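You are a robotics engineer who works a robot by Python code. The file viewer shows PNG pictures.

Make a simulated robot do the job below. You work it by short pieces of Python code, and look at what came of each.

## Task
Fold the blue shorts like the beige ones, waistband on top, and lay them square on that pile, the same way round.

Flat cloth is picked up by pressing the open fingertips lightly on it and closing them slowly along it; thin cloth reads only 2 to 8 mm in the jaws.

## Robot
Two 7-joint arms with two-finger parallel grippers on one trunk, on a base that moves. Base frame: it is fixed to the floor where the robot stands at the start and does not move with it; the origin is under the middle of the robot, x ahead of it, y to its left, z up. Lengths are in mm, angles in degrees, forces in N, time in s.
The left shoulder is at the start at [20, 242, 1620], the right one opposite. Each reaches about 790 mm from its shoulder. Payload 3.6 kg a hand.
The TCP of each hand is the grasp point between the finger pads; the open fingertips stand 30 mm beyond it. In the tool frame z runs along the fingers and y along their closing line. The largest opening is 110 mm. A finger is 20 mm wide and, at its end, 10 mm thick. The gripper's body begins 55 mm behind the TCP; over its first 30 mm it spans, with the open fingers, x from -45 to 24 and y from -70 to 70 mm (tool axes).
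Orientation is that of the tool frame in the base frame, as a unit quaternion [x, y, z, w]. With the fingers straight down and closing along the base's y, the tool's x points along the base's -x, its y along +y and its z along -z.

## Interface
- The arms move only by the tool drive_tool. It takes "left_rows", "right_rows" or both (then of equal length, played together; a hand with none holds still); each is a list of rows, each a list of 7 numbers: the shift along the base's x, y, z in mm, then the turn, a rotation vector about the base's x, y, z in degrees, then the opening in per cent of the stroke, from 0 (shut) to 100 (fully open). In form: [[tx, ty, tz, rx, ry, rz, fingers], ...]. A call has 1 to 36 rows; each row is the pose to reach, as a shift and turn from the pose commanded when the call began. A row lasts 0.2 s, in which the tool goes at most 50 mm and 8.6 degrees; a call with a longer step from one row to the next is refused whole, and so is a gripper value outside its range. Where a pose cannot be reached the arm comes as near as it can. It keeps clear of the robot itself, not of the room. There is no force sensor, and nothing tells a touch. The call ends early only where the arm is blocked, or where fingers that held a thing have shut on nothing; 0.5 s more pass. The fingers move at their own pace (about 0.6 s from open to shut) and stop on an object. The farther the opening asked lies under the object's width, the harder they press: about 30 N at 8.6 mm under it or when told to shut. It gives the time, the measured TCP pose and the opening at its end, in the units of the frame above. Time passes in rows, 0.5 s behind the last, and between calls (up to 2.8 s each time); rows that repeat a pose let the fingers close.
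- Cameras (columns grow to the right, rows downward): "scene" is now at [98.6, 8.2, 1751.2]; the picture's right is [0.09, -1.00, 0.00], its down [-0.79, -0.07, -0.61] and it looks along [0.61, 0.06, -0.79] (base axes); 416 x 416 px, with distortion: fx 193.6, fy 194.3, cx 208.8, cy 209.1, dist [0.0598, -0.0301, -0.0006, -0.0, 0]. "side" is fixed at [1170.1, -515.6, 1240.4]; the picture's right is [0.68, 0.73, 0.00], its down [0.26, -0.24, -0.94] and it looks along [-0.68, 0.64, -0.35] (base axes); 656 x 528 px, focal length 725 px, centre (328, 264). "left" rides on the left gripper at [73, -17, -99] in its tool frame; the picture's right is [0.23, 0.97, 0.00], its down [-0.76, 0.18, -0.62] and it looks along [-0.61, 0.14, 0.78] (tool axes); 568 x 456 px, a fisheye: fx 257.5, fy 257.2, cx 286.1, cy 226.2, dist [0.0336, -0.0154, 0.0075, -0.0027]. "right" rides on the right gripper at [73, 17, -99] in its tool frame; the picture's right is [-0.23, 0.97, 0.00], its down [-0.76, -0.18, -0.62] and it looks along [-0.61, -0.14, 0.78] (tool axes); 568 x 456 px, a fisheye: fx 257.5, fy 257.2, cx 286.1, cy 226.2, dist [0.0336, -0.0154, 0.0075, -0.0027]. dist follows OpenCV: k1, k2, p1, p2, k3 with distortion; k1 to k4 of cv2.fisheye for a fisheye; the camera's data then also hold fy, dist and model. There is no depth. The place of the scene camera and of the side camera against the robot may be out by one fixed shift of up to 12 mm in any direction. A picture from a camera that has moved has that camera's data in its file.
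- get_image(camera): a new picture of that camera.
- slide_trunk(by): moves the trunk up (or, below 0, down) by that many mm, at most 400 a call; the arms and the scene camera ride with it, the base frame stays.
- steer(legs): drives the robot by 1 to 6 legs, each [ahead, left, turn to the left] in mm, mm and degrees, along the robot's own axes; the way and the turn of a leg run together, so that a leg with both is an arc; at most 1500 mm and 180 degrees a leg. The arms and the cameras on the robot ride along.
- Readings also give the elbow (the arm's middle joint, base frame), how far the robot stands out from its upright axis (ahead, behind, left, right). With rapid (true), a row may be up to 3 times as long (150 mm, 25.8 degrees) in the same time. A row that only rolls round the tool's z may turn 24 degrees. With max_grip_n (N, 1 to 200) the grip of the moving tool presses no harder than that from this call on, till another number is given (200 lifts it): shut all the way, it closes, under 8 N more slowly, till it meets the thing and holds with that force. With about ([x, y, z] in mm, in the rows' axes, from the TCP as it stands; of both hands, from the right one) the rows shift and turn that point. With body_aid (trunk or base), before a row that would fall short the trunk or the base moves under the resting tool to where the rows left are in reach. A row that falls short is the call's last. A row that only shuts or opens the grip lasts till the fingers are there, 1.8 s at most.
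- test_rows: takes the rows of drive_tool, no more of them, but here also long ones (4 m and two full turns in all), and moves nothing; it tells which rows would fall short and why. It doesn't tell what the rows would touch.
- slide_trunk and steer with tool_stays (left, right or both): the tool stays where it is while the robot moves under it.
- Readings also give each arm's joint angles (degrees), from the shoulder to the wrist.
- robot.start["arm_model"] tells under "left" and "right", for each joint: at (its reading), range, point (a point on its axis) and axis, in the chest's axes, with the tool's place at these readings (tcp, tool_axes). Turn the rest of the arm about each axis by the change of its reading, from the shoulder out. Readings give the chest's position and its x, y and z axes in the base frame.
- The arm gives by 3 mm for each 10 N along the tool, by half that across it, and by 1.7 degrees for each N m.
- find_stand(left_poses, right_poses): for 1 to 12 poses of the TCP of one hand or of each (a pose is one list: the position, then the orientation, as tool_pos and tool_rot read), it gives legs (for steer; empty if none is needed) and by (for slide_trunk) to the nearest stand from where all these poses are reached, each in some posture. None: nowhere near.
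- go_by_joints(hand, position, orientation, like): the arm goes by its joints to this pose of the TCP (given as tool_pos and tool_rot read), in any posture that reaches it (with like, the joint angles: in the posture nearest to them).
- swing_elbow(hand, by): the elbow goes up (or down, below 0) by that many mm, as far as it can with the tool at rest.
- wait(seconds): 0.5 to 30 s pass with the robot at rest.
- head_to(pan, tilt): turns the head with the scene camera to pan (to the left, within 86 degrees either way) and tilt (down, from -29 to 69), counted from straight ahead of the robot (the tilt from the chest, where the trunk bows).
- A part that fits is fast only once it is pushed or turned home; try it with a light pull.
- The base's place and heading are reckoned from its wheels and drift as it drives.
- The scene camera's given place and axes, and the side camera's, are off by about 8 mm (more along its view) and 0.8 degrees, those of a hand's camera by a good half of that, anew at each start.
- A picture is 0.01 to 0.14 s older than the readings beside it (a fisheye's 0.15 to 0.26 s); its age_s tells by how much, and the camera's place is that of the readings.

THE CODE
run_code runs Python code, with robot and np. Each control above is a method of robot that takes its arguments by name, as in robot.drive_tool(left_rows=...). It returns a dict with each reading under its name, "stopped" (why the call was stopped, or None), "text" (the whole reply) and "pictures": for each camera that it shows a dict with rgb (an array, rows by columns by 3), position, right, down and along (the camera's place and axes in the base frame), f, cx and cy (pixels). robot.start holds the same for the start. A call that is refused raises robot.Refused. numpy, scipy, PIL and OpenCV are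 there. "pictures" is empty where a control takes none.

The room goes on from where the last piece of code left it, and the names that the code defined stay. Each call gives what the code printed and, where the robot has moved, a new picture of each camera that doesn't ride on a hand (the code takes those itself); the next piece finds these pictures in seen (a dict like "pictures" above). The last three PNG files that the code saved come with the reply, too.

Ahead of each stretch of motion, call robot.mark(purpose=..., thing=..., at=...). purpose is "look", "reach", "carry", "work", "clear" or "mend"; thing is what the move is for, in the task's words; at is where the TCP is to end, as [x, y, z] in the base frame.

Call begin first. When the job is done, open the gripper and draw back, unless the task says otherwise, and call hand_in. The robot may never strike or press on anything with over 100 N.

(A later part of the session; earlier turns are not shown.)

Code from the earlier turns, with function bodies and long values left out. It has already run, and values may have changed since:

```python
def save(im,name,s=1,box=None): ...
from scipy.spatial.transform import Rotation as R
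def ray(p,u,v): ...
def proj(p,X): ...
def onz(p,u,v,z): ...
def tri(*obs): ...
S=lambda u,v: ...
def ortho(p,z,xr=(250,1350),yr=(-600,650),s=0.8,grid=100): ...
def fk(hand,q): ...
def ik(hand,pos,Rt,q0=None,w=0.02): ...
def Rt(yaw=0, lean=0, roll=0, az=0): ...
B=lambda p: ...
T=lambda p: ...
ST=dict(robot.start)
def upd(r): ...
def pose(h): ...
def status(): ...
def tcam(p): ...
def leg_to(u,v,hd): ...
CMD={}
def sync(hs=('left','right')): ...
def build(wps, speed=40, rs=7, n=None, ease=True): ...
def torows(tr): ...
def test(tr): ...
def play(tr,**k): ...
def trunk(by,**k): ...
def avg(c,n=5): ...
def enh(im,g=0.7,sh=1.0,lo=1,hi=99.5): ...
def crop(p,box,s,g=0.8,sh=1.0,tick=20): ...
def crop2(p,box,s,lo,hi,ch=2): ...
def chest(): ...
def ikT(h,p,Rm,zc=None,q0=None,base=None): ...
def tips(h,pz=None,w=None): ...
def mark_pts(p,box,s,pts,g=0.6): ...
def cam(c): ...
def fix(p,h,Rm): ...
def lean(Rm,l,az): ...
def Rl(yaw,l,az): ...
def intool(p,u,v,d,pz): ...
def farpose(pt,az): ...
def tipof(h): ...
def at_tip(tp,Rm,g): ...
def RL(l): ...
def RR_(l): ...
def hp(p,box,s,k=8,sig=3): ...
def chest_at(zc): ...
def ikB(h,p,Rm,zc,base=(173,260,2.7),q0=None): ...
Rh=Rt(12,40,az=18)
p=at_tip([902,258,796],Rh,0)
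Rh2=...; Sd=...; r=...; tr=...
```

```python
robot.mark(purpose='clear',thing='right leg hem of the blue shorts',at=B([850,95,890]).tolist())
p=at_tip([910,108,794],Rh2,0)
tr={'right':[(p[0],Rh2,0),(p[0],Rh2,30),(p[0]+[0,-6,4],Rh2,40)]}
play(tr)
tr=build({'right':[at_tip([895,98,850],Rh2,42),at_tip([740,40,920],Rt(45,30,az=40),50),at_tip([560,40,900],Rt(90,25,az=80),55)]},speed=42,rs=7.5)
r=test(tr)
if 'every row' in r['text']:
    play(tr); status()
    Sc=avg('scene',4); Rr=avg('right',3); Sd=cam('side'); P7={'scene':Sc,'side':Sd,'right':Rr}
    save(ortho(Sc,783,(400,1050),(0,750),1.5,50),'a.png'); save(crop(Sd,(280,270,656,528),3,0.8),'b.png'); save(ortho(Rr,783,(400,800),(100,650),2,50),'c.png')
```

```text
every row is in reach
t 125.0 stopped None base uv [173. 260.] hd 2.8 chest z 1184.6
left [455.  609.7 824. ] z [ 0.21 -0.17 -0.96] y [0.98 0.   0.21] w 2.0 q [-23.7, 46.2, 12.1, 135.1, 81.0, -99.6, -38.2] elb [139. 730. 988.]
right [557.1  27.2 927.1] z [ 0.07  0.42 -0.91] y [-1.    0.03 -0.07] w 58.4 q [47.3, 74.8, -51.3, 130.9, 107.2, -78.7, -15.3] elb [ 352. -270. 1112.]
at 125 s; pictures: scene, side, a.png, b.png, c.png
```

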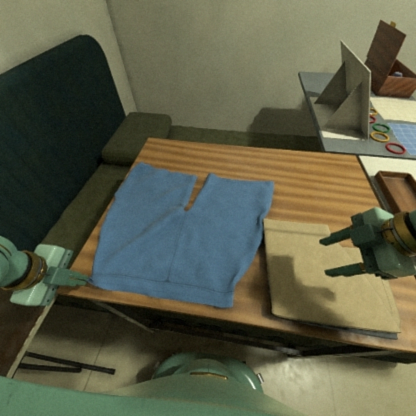

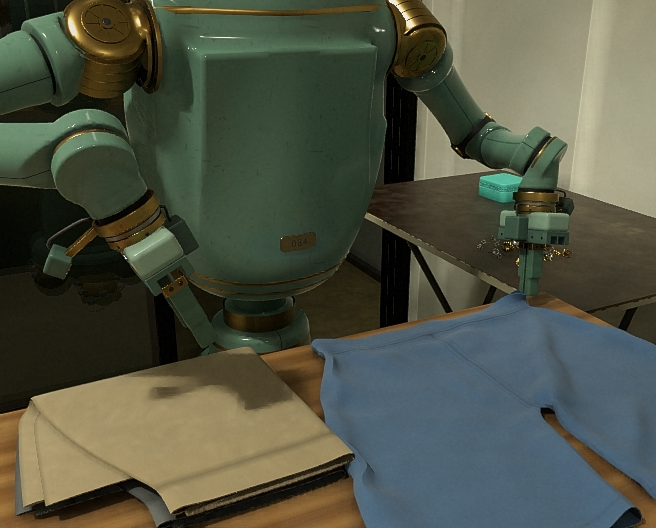

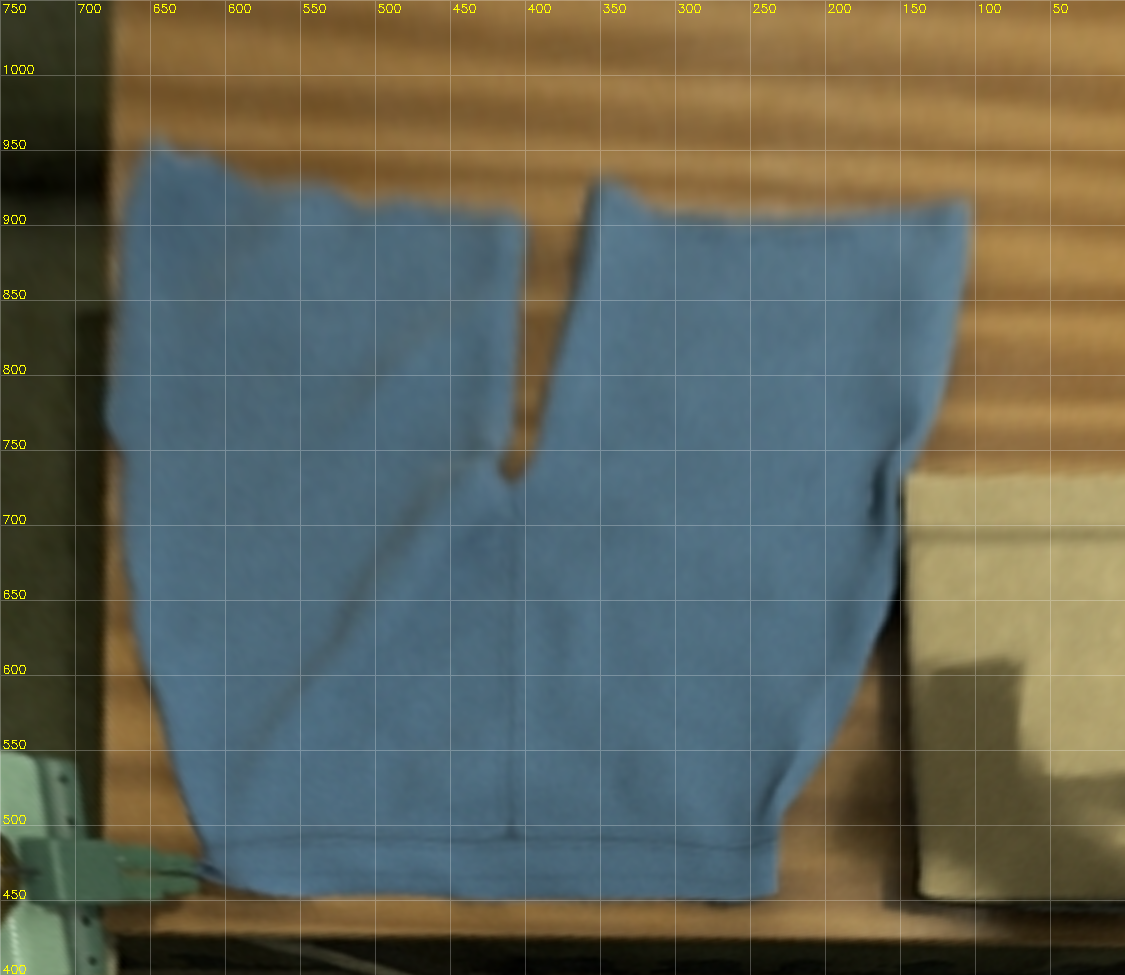

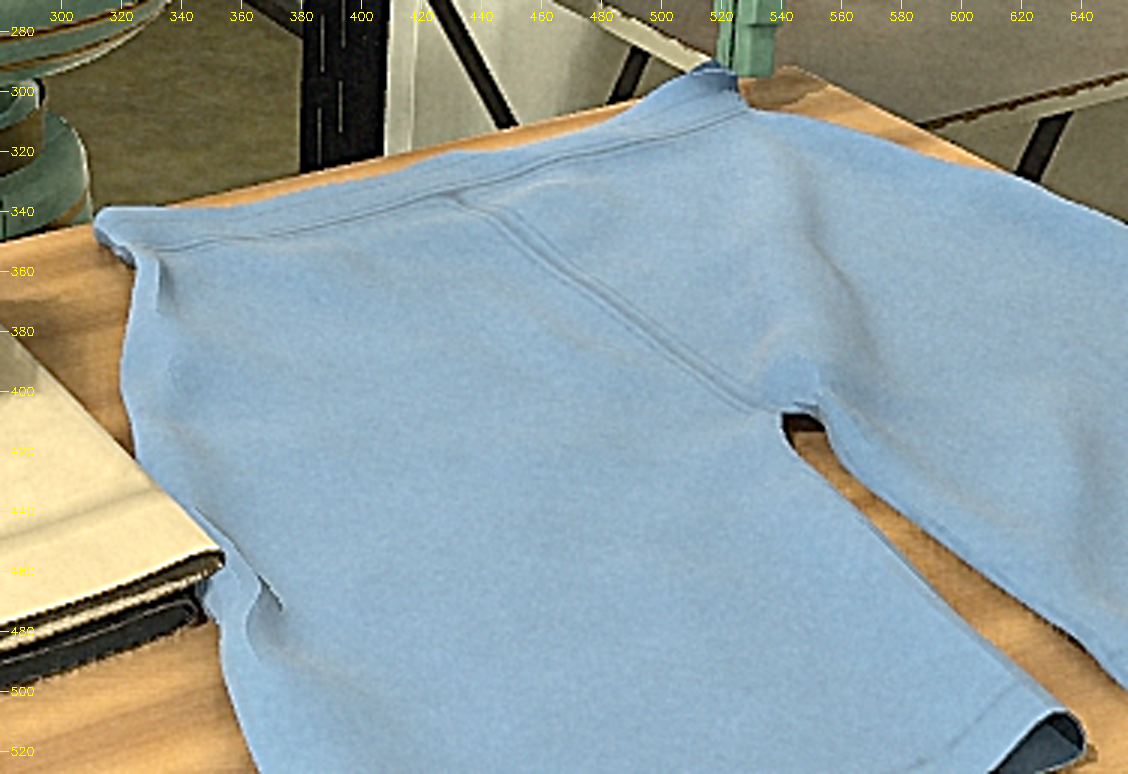

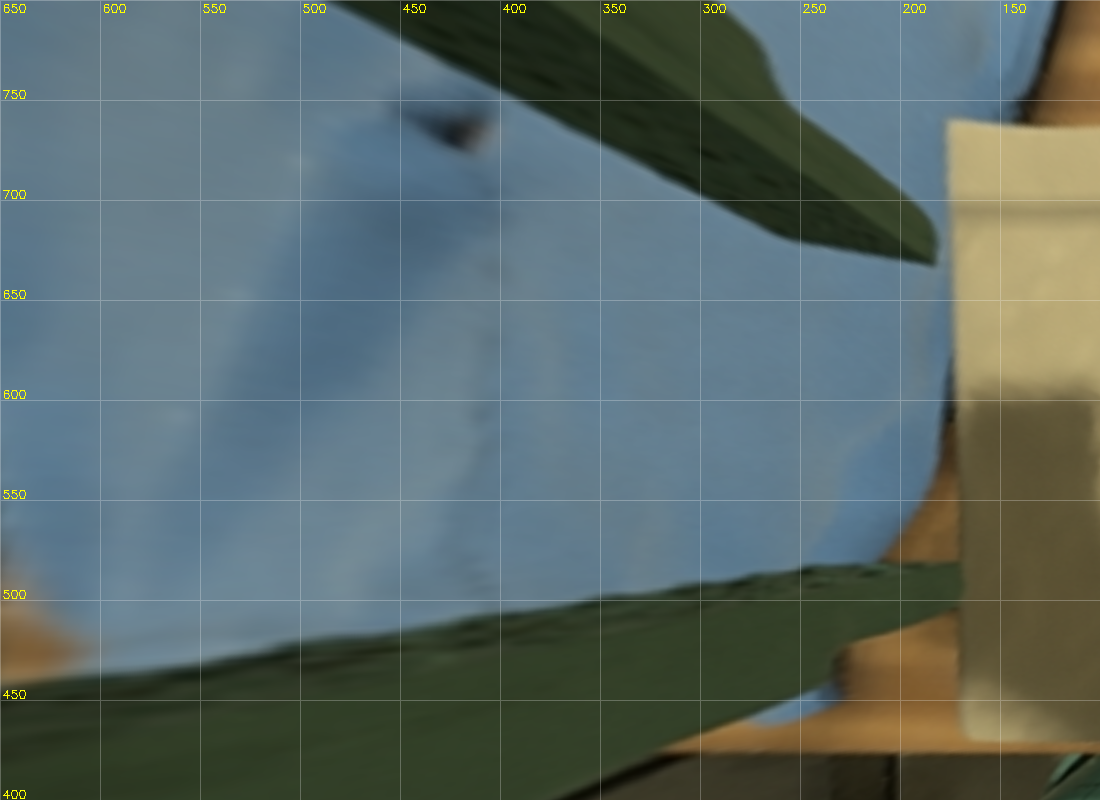

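```python
wl=[]
for s in np.linspace(0,1,7)[1:]:
    th=np.pi*s
    tp=[462+3*np.sin(th)-2*s,420+184*np.cos(th),795+8*s+130*np.sin(th)]
    Rm=lean(lean(Rt(-90-90*s),10+15*s,-90),12-12*s**0.7,0)
    wl.append(at_tip(tp,Rm,0))
robot.mark(purpose='work',thing='blue shorts: fold the left half over the right',at=B(wl[-1][0]).tolist())
tr=build({'left':wl},speed=28,rs=6); print(len(tr['left']))
r=test(tr)
for w in wl: print(ikB('left',w[0],w[1],1184))
```

```text
19
left hand would fall short: row 5, 6, 7, 8, 9, 10, 11, 12, 13, 14, 15, 16, 17 (row 5: joint 4 at its end (1 is at the shoulder); short by 21.0 mm and 3.0 degrees; another posture of the arm reaches the last pose; with body_aid the robot looks for a place from which the rows are in reach)
([-17.0, 62.0, 11.0, 141.0, 98.0, -103.0, -37.0], 1.4, 0.5, [189.0, 780.0, 1039.0])
([20.0, 64.0, -18.0, 141.0, 116.0, -113.0, -31.0], 16.0, 5.8, [279.0, 783.0, 1044.0])
([45.0, 46.0, -42.0, 141.0, 123.0, -127.0, -17.0], 18.7, 6.8, [382.0, 723.0, 1010.0])
([45.0, 27.0, -53.0, 141.0, 112.0, -136.0, -15.0], 4.8, 1.6, [415.0, 637.0, 960.0])
([28.0, 12.0, -52.0, 133.0, 95.0, -143.0, -37.0], 0.0, 0.0, [357.0, 554.0, 896.0])
([14.0, 7.0, -47.0, 124.0, 73.0, -128.0, -78.0], 0.0, 0.0, [289.0, 523.0, 873.0])
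at 125 s; pictures: scene, side
```

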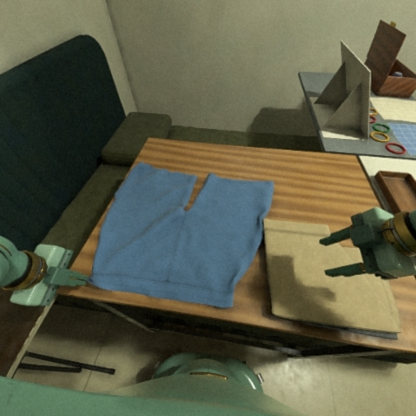

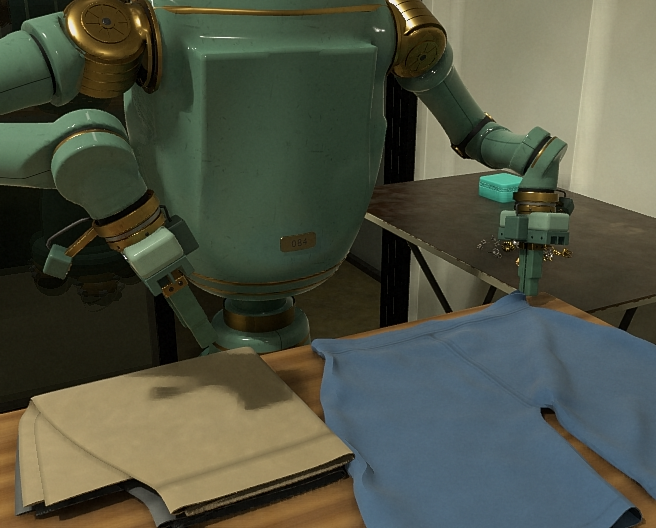

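```python
for w in wl: print(ikB('left',w[0],w[1],1330))
trunk(145,tool_stays='both')
tr=build({'left':wl},speed=28,rs=6)
r=test(tr)
if 'every row' in r['text']:
    play(tr); status()
    Sc=avg('scene',4); Rr=avg('right',3); Sd=cam('side')
    save(ortho(Sc,785,(400,1050),(0,750),1.5,50),'a.png'); save(crop(Sd,(280,230,656,528),3,0.8),'b.png'); save(enh(Rr['rgb']),'c.png',2)
```

```text
([-14.0, 38.0, -4.0, 116.0, 74.0, -97.0, -61.0], 0.0, 0.0, [149.0, 693.0, 1085.0])
([-7.0, 38.0, -12.0, 126.0, 81.0, -110.0, -56.0], 0.0, 0.0, [180.0, 689.0, 1078.0])
([3.0, 29.0, -25.0, 129.0, 81.0, -122.0, -53.0], 0.0, 0.0, [220.0, 642.0, 1049.0])
([6.0, 16.0, -36.0, 122.0, 72.0, -122.0, -64.0], 0.0, 0.0, [238.0, 574.0, 1027.0])
([7.0, 9.0, -43.0, 109.0, 60.0, -108.0, -86.0], 0.0, 0.0, [244.0, 535.0, 1021.0])
([8.0, 7.0, -46.0, 94.0, 54.0, -90.0, -112.0], 0.0, 0.0, [247.0, 524.0, 1020.0])
every row is in reach
t 131.8 stopped None base uv [173. 260.] hd 2.8 chest z 1329.3
left [460.2 248.8 829.6] z [-0.   -0.42 -0.91] y [ 0.   -0.91  0.42] w 2.0 q [13.2, 12.1, -54.0, 94.5, 56.4, -85.3, -106.8] elb [ 273.  549. 1027.]
right [557.4  26.9 926.7] z [ 0.08  0.42 -0.91] y [-1.    0.02 -0.07] w 58.4 q [33.4, 61.0, -60.2, 108.4, 91.1, -64.8, -32.1] elb [ 337. -236. 1186.]
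at 132 s; pictures: scene, side, a.png, b.png, c.png
```

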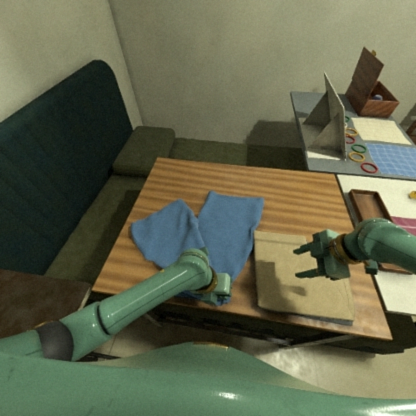

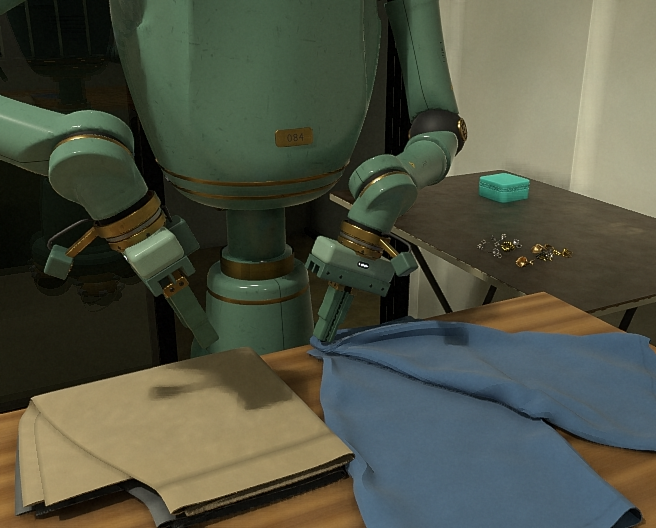

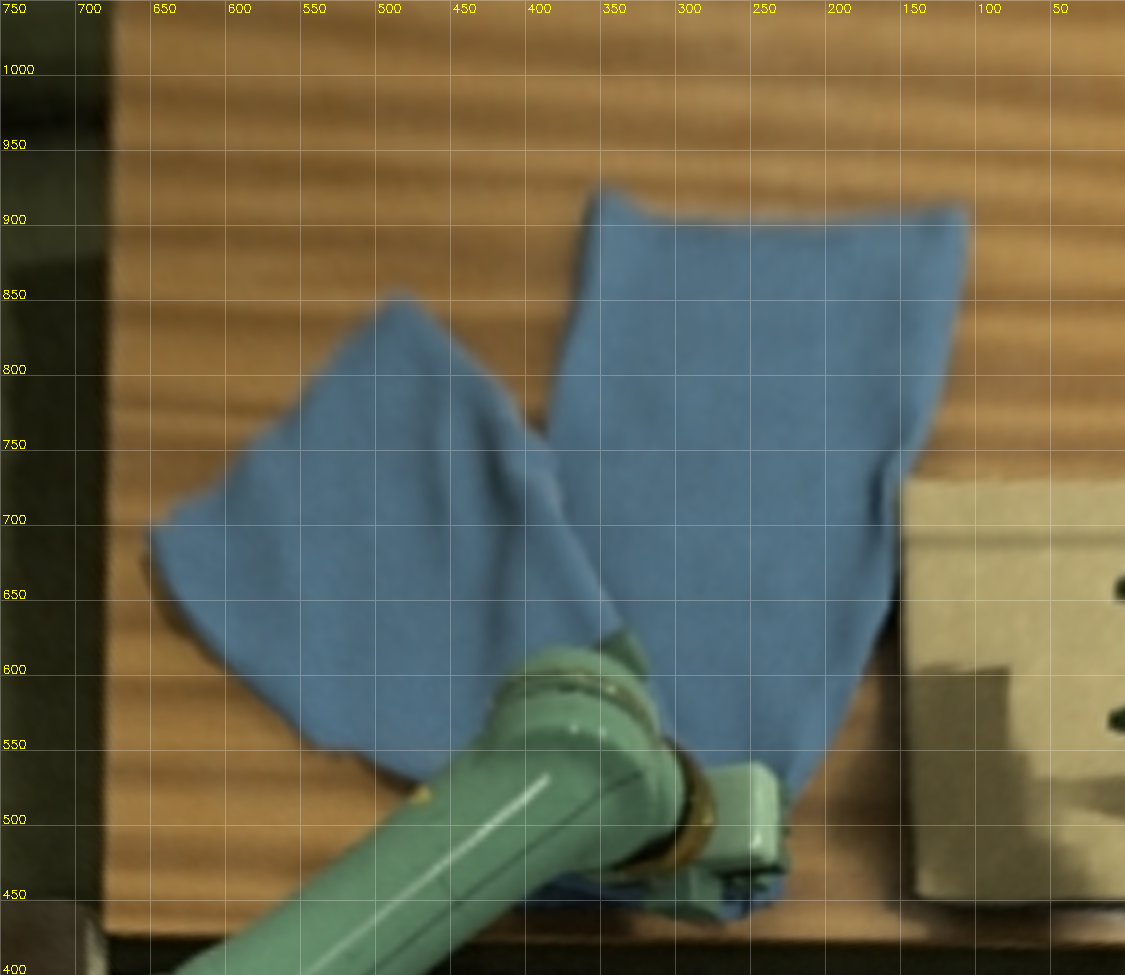

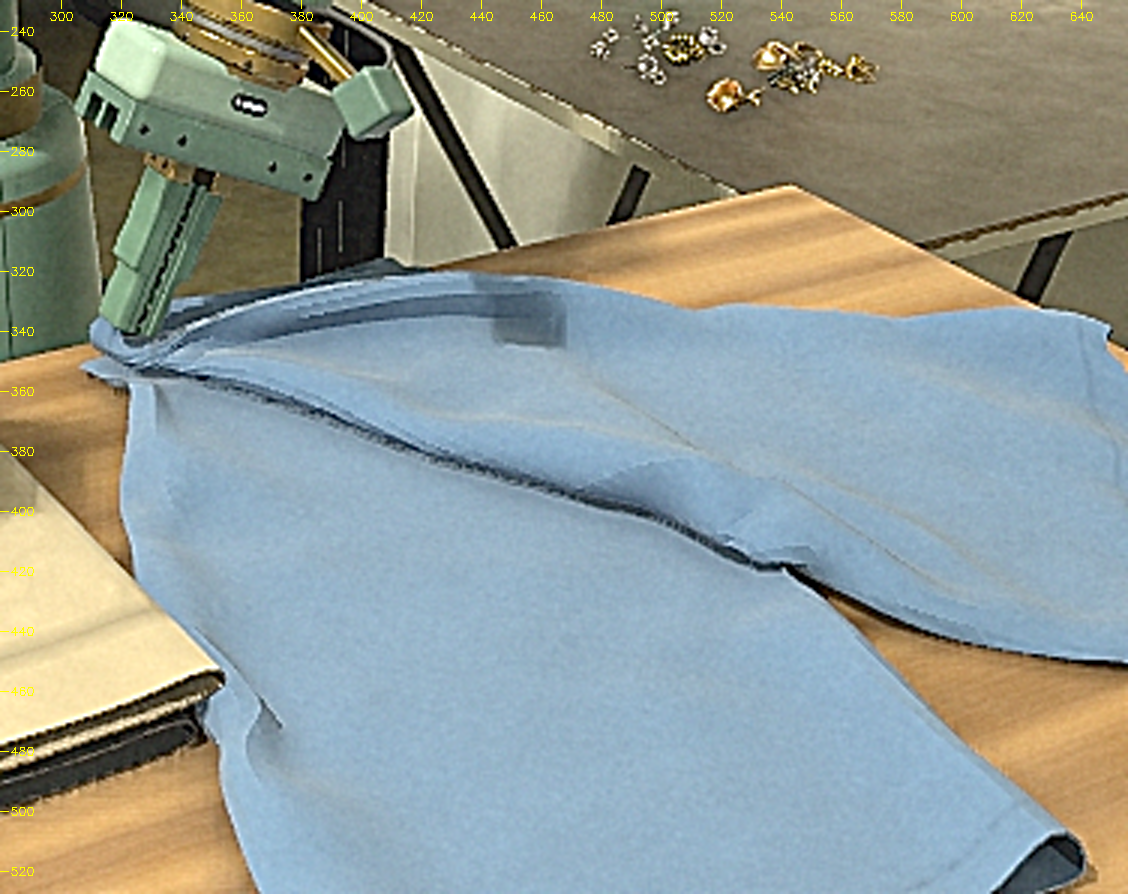

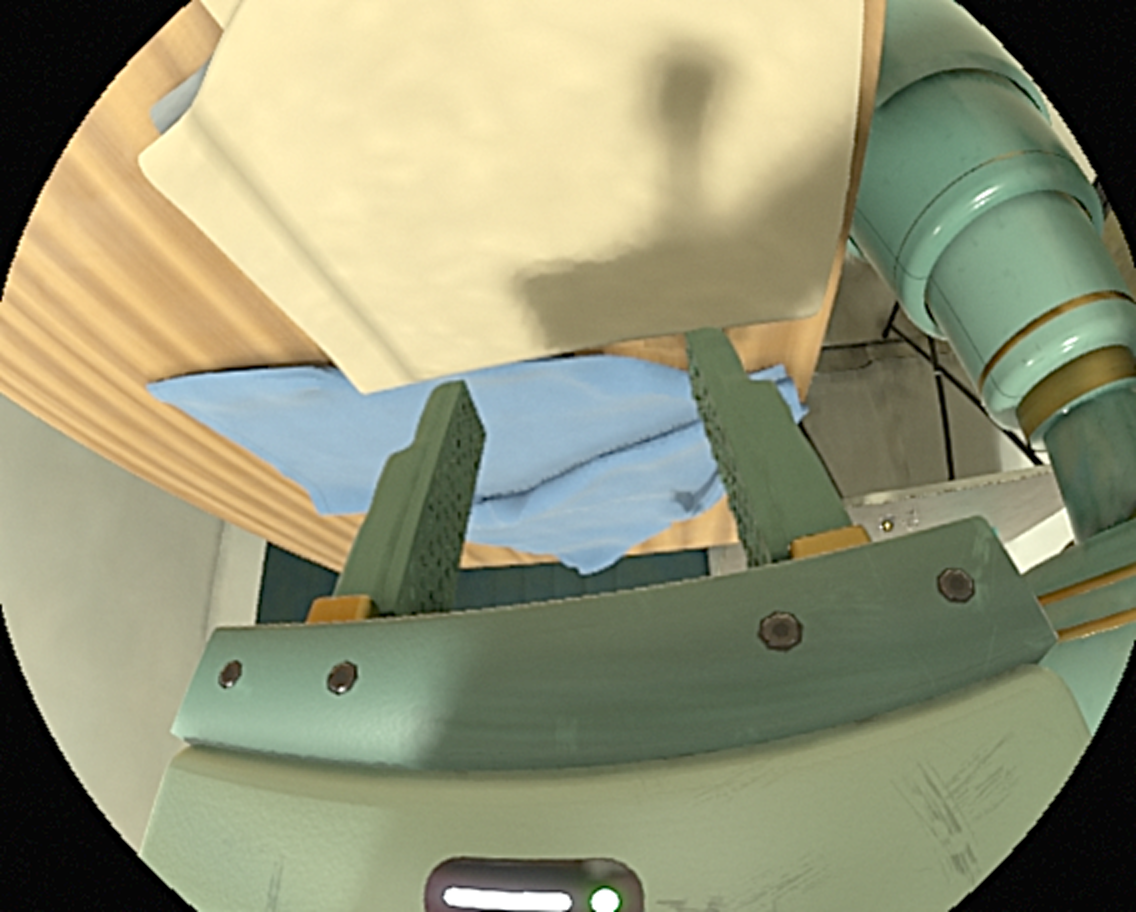

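```python
robot.mark(purpose='clear',thing='waistband of the blue shorts',at=B([465,280,900]).tolist())
pl=CMD['left']
play({'left':[(pl[0]+[0,-2,-1],pl[1],12),(pl[0]+[0,-2,0],pl[1],24)]})
robot.mark(purpose='reach',thing='left leg hem of the blue shorts',at=B([640,600,930]).tolist())
tr=build({'left':[at_tip([460,255,860],pl[1],28),at_tip([510,400,915],lean(Rt(-110),12,-60),40),at_tip([590,570,915],lean(Rt(-35),10,20),50),at_tip([650,610,905],Rt(38,12,az=38),55)]},speed=42,rs=8)
print(len(tr['left']))
r=test(tr)
if 'every row' in r['text']:
    play(tr); status()
    Sc=avg('scene',4); Rr=avg('right',3); Sd=cam('side'); L=avg('left',3)
    save(ortho(Sc,785,(400,1050),(0,750),1.5,50),'a.png'); save(crop(Sd,(280,230,656,528),3,0.8),'b.png'); save(enh(L['rgb']),'c.png',2)
```

```text
30
left hand would fall short: row 25, 26, 27, 28, 29, 30 (row 25: joint 6, 7 at its end (1 is at the shoulder); short by 4.0 mm and 121.0 degrees; another posture of the arm reaches the last pose; with body_aid the robot looks for a place from which the rows are in reach)
at 133 s; pictures: scene, side
```

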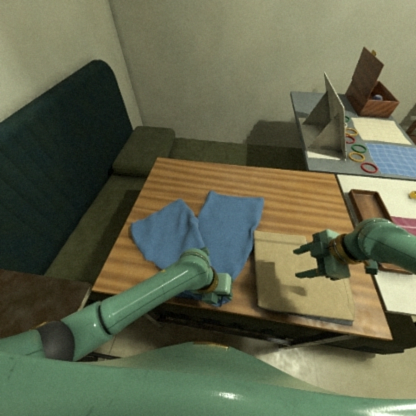

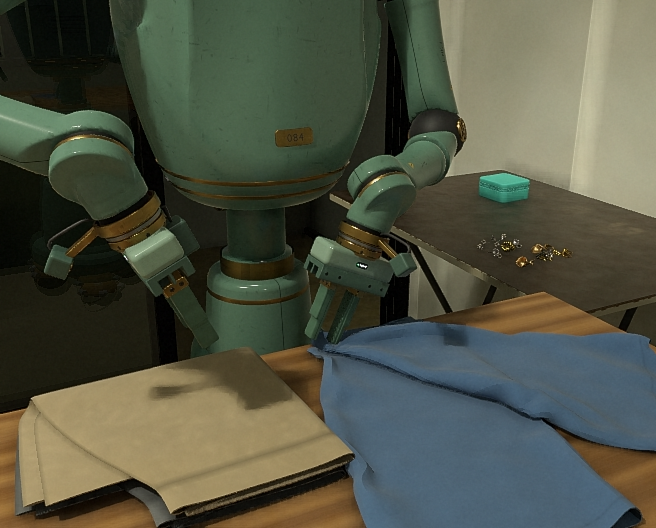

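```python
def torows(tr):
    kw={}
    for h,l in tr.items():
        p0,Rc,_=CMD[h]; rows=[]; prev=np.zeros(3)
        for p,Rm,g in l:
            rv=np.degrees(R.from_matrix(Rm@Rc.T).as_rotvec()); n=np.linalg.norm(rv)
            if n>90:
                alt=rv*(1-360/n)
                if np.linalg.norm(alt-prev)<np.linalg.norm(rv-prev): rv=alt
            prev=rv
            rows.append([*map(float,B(p-p0)),*map(float,B(rv)),float(np.clip(g,0,100))])
        kw[h+'_rows']=rows
    return kw
r=test(tr)
if 'every row' in r['text']:
    play(tr); status()
    Sc=avg('scene',4); Rr=avg('right',3); Sd=cam('side'); L=avg('left',3)
    save(ortho(Sc,785,(400,1050),(0,750),1.5,50),'a.png'); save(crop(Sd,(280,230,656,528),3,0.8),'b.png'); save(enh(L['rgb']),'c.png',2)
```

```text
every row is in reach
t 139.1 stopped None base uv [173. 260.] hd 2.8 chest z 1329.1
left [644.9 606.8 933.6] z [ 0.17  0.13 -0.98] y [-0.62  0.79 -0.01] w 59.4 q [22.9, 6.9, 3.8, 89.7, 42.5, -123.8, 73.0] elb [ 335.  548. 1048.]
right [557.3  27.1 926.8] z [ 0.08  0.42 -0.91] y [-1.    0.02 -0.07] w 58.4 q [33.4, 61.0, -60.2, 108.5, 91.1, -64.8, -32.1] elb [ 337. -236. 1186.]
at 139 s; pictures: scene, side, a.png, b.png, c.png
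```

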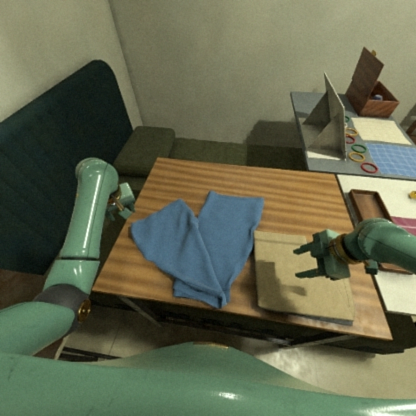

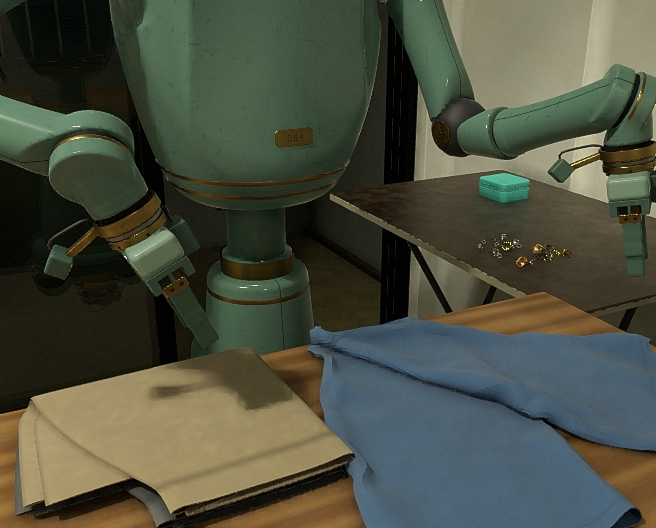

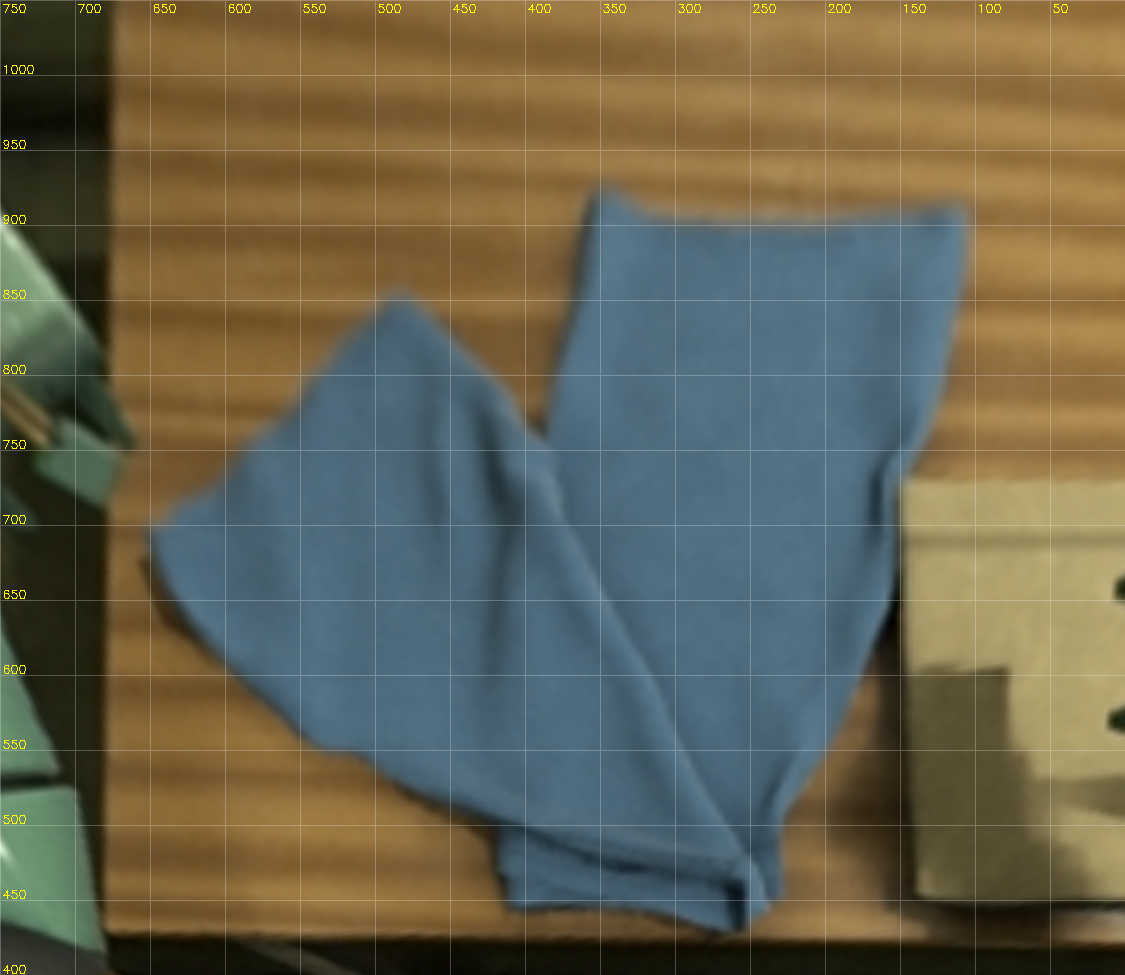

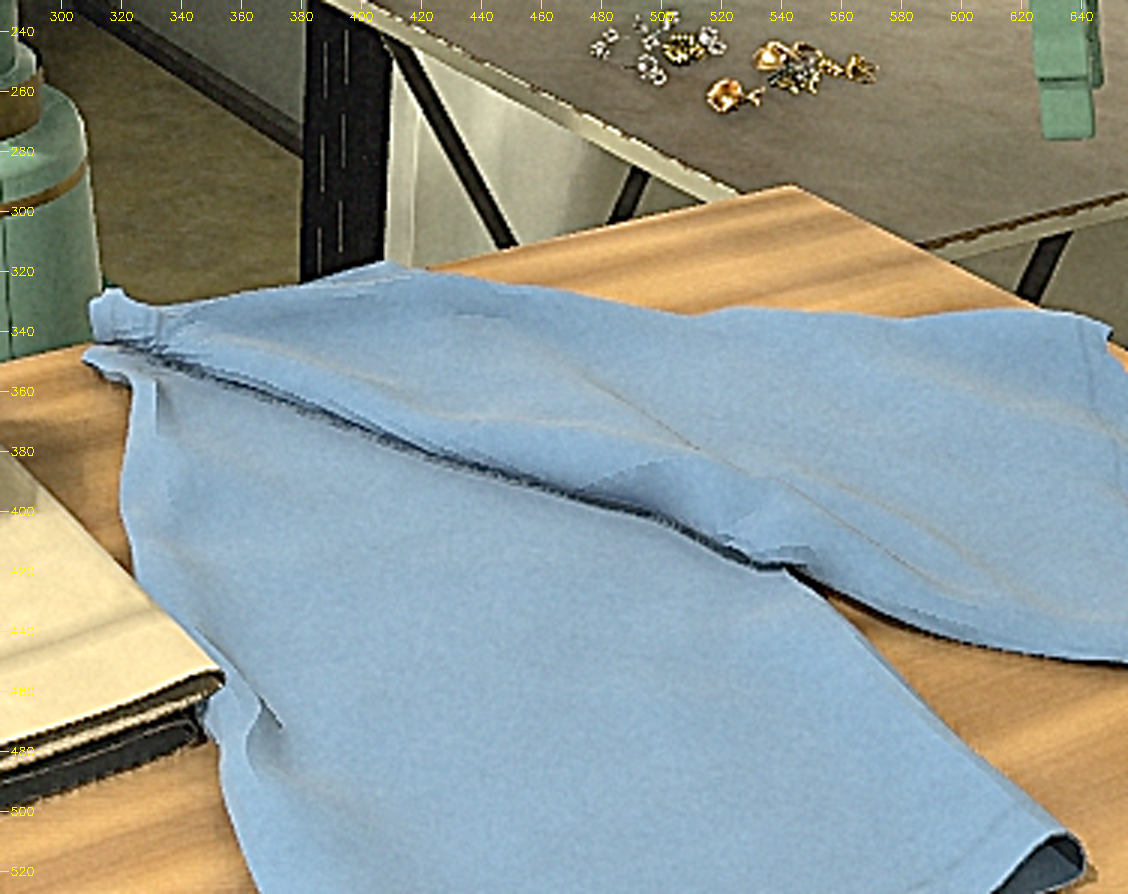

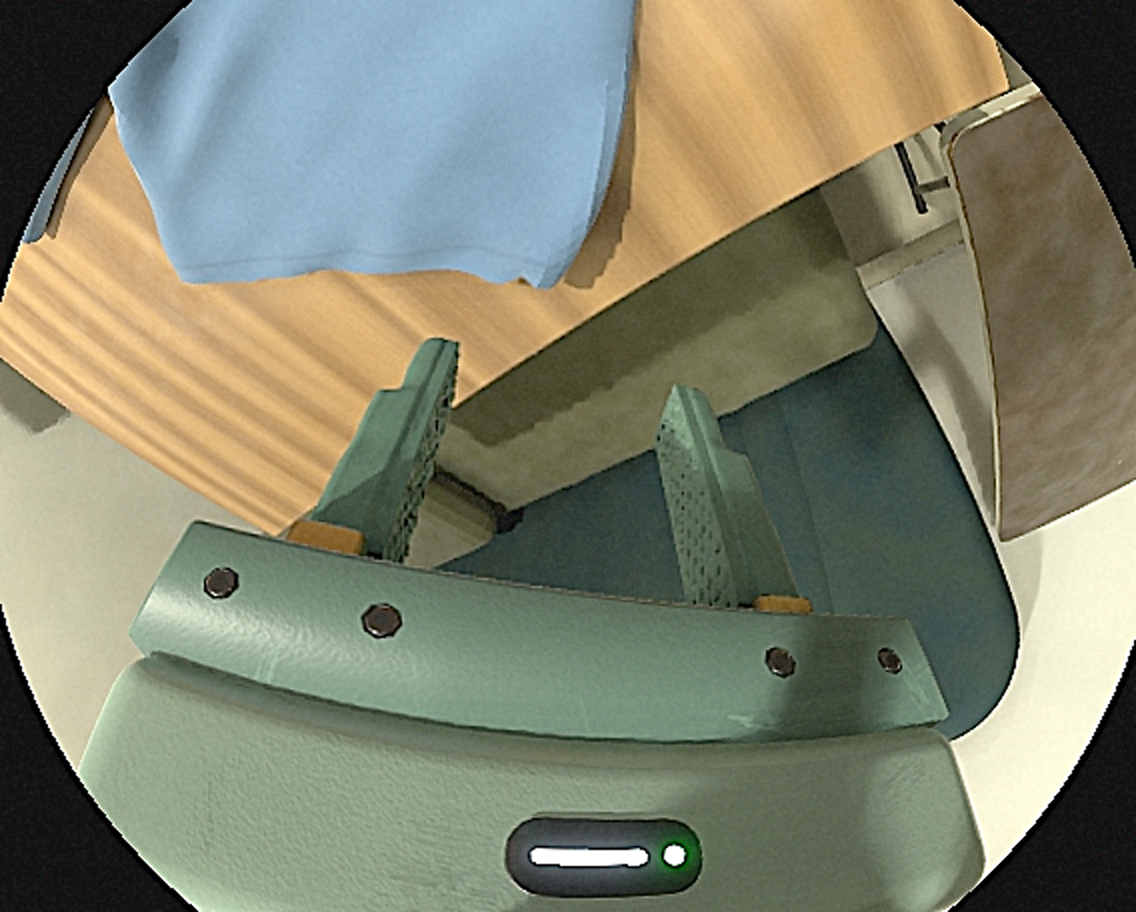

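```python
P8={'scene':Sc,'side':Sd,'right':Rr,'left':L}
print('H',tri((L,277,143),(Sd,650,338-7)), 'shadow',onz(L,296,143,778))
print('A',tri((Sd,318,326-7),(Rr,404,207)))
save(ortho(L,790,(550,900),(400,720),3,50),'a.png'); save(crop(Rr,(340,160,440,240),9,0.9,tick=10),'b.png')
for bv in(150,120):
  for zc in(1180,1150,1120):
    Rm=Rt(-20,42,az=-25); Rp=lean(Rt(90,25,az=90),-8,0); Rm2=Rt(38,12,az=38)
    print(bv,zc,ikB('left',np.array([900,125,805.])-30*Rm[:,2],Rm,zc,(173,bv,0)),ikB('right',np.array([470,250,795.])-30*Rp[:,2],Rp,zc,(173,bv,0)),ikB('left',np.array([675,630,780.])-30*Rm2[:,2],Rm2,zc,(173,bv,0))[3])
```

```text
H (array([670.8, 621.3, 813.8]), [0.3, 0.3]) shadow [671.17729047 648.3585075  778.        ]
A (array([438.5, 237.9, 813.7]), [0.3, 0.3])
150 1180 ([62.0, -14.0, -25.0, 31.0, 25.0, -50.0, 18.0], 0.1, 0.0, [506.0, 302.0, 1022.0]) ([50.0, 11.0, -78.0, 109.0, 81.0, -94.0, 26.0], 0.0, 0.0, [458.0, -126.0, 946.0]) [376.0, 509.0, 916.0]
150 1150 ([60.0, -12.0, -26.0, 44.0, 27.0, -62.0, 24.0], 0.0, 0.0, [506.0, 312.0, 974.0]) ([55.0, 12.0, -79.0, 113.0, 85.0, -96.0, 33.0], 0.0, 0.0, [483.0, -126.0, 933.0]) [391.0, 501.0, 886.0]
150 1120 ([60.0, -12.0, -26.0, 53.0, 29.0, -71.0, 28.0], 0.0, 0.0, [510.0, 317.0, 937.0]) ([62.0, 11.0, -80.0, 117.0, 89.0, -97.0, 39.0], 0.0, 0.0, [510.0, -124.0, 925.0]) [415.0, 481.0, 857.0]
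120 1180 ([59.0, -10.0, -24.0, 39.0, 28.0, -55.0, 17.0], 0.0, 0.0, [500.0, 295.0, 1001.0]) ([50.0, 6.0, -78.0, 104.0, 80.0, -94.0, 27.0], 0.0, 0.0, [460.0, -126.0, 946.0]) [378.0, 497.0, 926.0]
120 1150 ([57.0, -9.0, -24.0, 51.0, 30.0, -65.0, 22.0], 0.0, 0.0, [501.0, 302.0, 960.0]) ([56.0, 6.0, -79.0, 108.0, 84.0, -97.0, 33.0], 0.0, 0.0, [485.0, -126.0, 932.0]) [390.0, 492.0, 895.0]
120 1120 ([58.0, -8.0, -24.0, 59.0, 32.0, -73.0, 26.0], 0.0, 0.0, [506.0, 305.0, 925.0]) ([62.0, 6.0, -81.0, 112.0, 88.0, -97.0, 39.0], 0.0, 0.0, [511.0, -124.0, 924.0]) [410.0, 481.0, 866.0]
at 139 s; pictures: a.png, b.png
```

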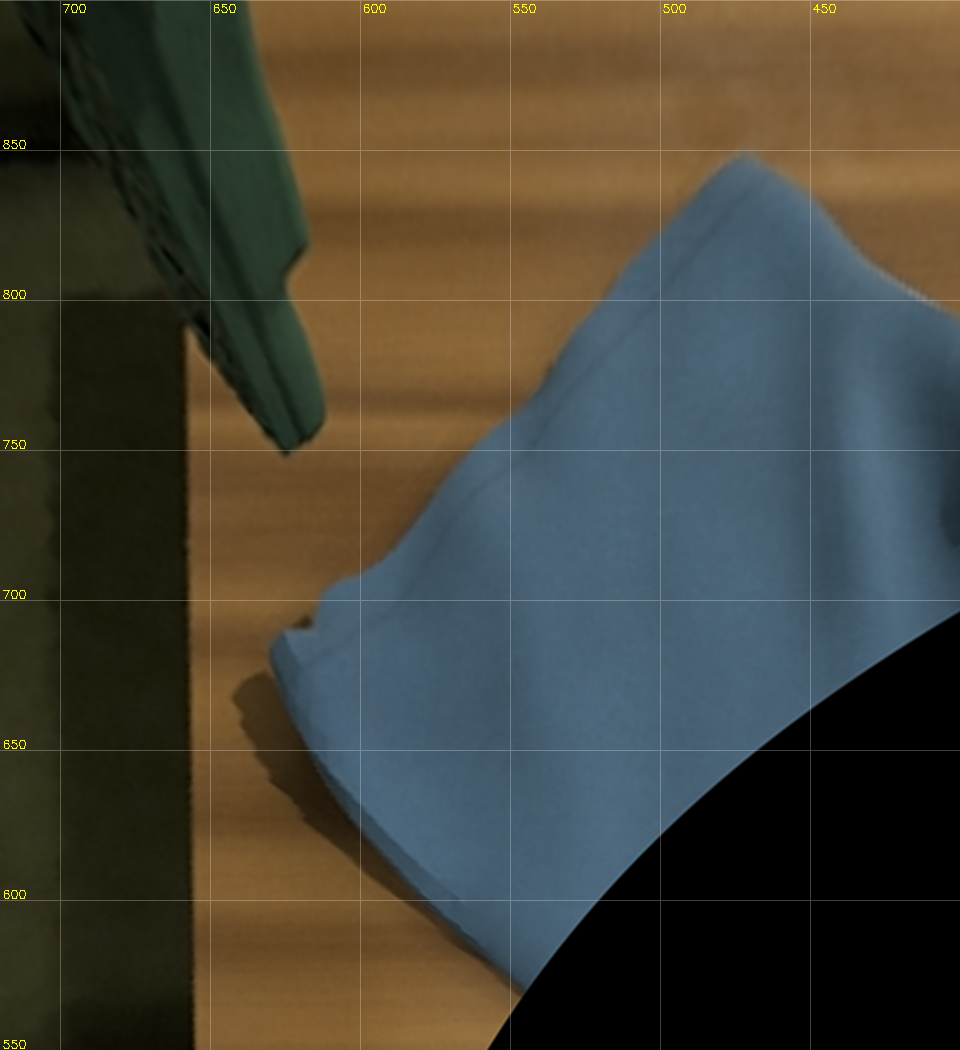

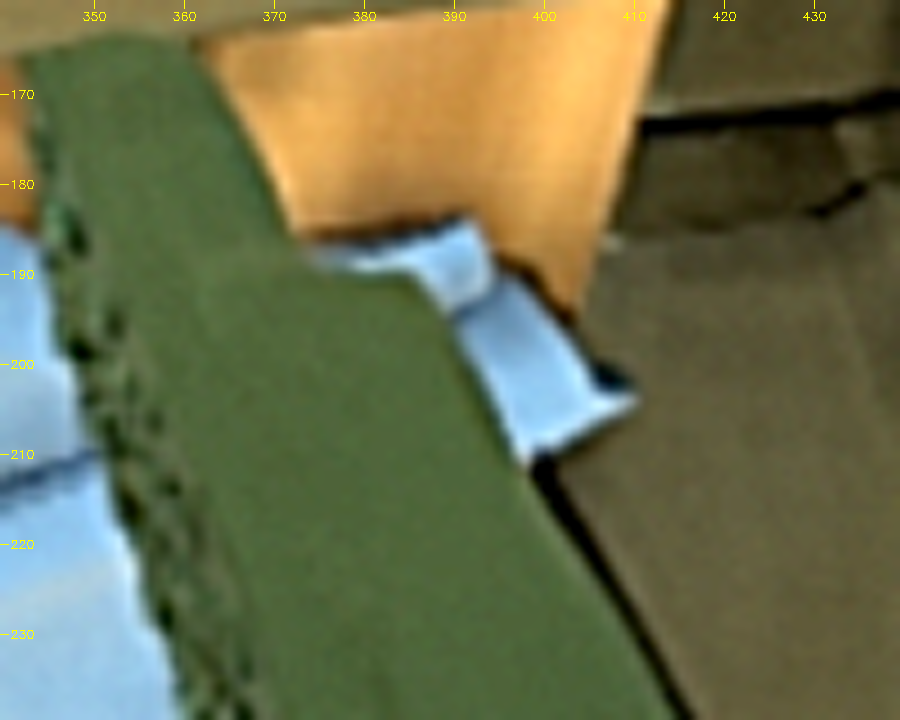

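```python
RH=Rt(27,12,az=32); Rp=lean(Rt(90,25,az=90),-6,0)
robot.mark(purpose='reach',thing='left leg hem of the blue shorts',at=B([652,600,817]).tolist())
tr=build({'left':[at_tip([655,604,840],RH,42),at_tip([657,603,787],RH,40)],
          'right':[at_tip([490,170,885],Rp,20),at_tip([458,240,850],Rp,0)]},speed=35)
r=test(tr)
if 'every row' in r['text']:
    play(tr); status()
    L=avg('left',3); Rr=avg('right',3)
    save(crop(L,(150,60,420,280),4,0.9),'a.png'); save(crop(Rr,(130,30,450,280),3.4,0.9),'b.png')
```

```text
every row is in reach
t 141.1 stopped None base uv [173. 260.] hd 2.8 chest z 1329.1
left [651.4 600.2 815.5] z [ 0.17  0.11 -0.98] y [-0.45  0.89  0.02] w 43.2 q [23.2, 12.5, -8.4, 66.6, 34.5, -90.1, 54.5] elb [ 333.  572. 1052.]
right [461.6 227.8 878.5] z [-0.1   0.42 -0.9 ] y [-0.99 -0.    0.11] w 0.0 q [32.6, 32.7, -73.5, 108.5, 73.1, -76.6, 1.6] elb [ 376. -119. 1092.]
at 141 s; pictures: scene, side, a.png, b.png
```

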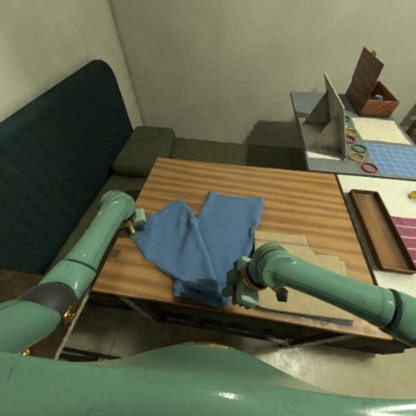

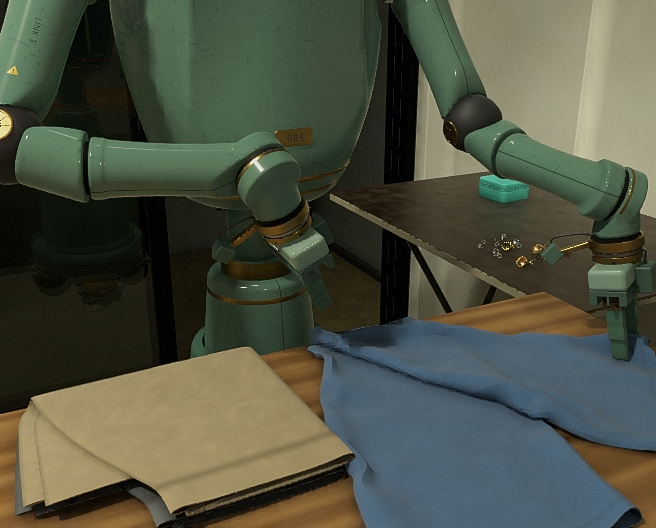

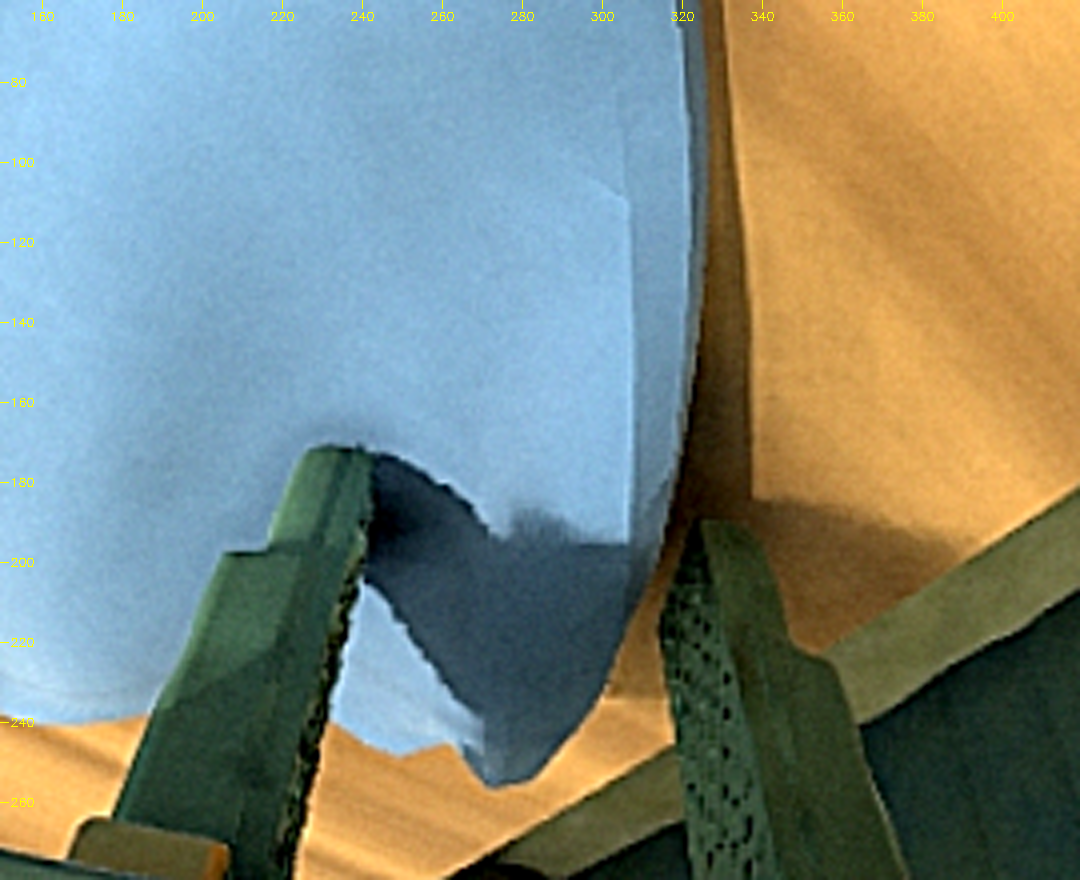

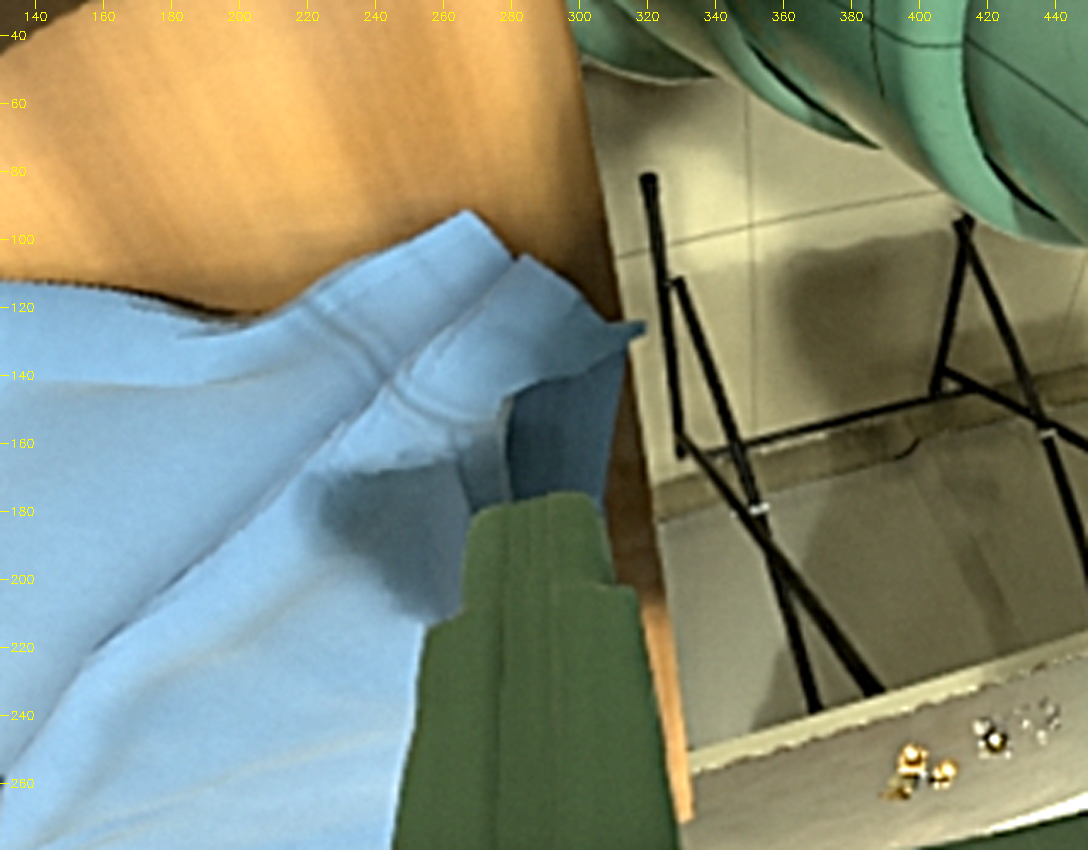

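```python
p=CMD['left']
play({'left':[(p[0]+[0,0,-1],RH,28),(p[0]+[0,0,-1],RH,14),(p[0]+[0,0,-1],RH,0),(p[0]+[0,0,-1],RH,0)]}); print(ST['left_grip_width'])
if ST['left_grip_width']>1:
    robot.mark(purpose='work',thing='blue shorts: fold the left leg over the right',at=B([875,135,828]).tolist())
    lg=leg_to(172,140,0); print(lg)
    r=upd(robot.steer(legs=[lg],tool_stays='both')); print(r['stopped']); sync(); status()
    if not r['stopped']:
        trunk(-150,tool_stays='both'); status()
    Sc=avg('scene',4); Rr=avg('right',3); Sd=cam('side'); L=avg('left',3)
    save(ortho(Sc,785,(400,1050),(-200,750),1.2,50),'a.png'); save(crop(Rr,(130,30,450,280),3.4,0.9),'b.png')
```

```text
8.6
[-3.718908445011689, -120.2869056406406, -2.799999999999999]
None
t 150.2 stopped None base uv [175. 142.] hd -0.1 chest z 1328.8
left [650.7 602.6 814.6] z [ 0.18  0.11 -0.98] y [-0.46  0.89  0.01] w 8.6 q [24.8, 25.4, -2.9, 56.3, 44.0, -81.3, 39.9] elb [ 345.  514. 1077.]
right [461.2 229.  878. ] z [-0.1   0.42 -0.9 ] y [-0.99 -0.01  0.1 ] w 0.0 q [36.5, 9.5, -77.6, 91.7, 70.1, -80.5, 6.8] elb [ 389. -125. 1072.]
t 153.1 stopped None base uv [175. 142.] hd -0.1 chest z 1179.4
left [650.6 603.4 815.5] z [ 0.18  0.1  -0.98] y [-0.46  0.89  0.01] w 8.6 q [22.6, 28.4, 10.1, 93.9, 65.7, -125.4, 62.5] elb [343. 534. 919.]
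right [461.6 229.2 878.5] z [-0.1   0.42 -0.9 ] y [-0.99 -0.01  0.1 ] w 0.0 q [53.9, 9.5, -75.8, 117.1, 87.3, -104.8, 38.3] elb [ 474. -126.  961.]
at 153 s; pictures: scene, side, a.png, b.png
```

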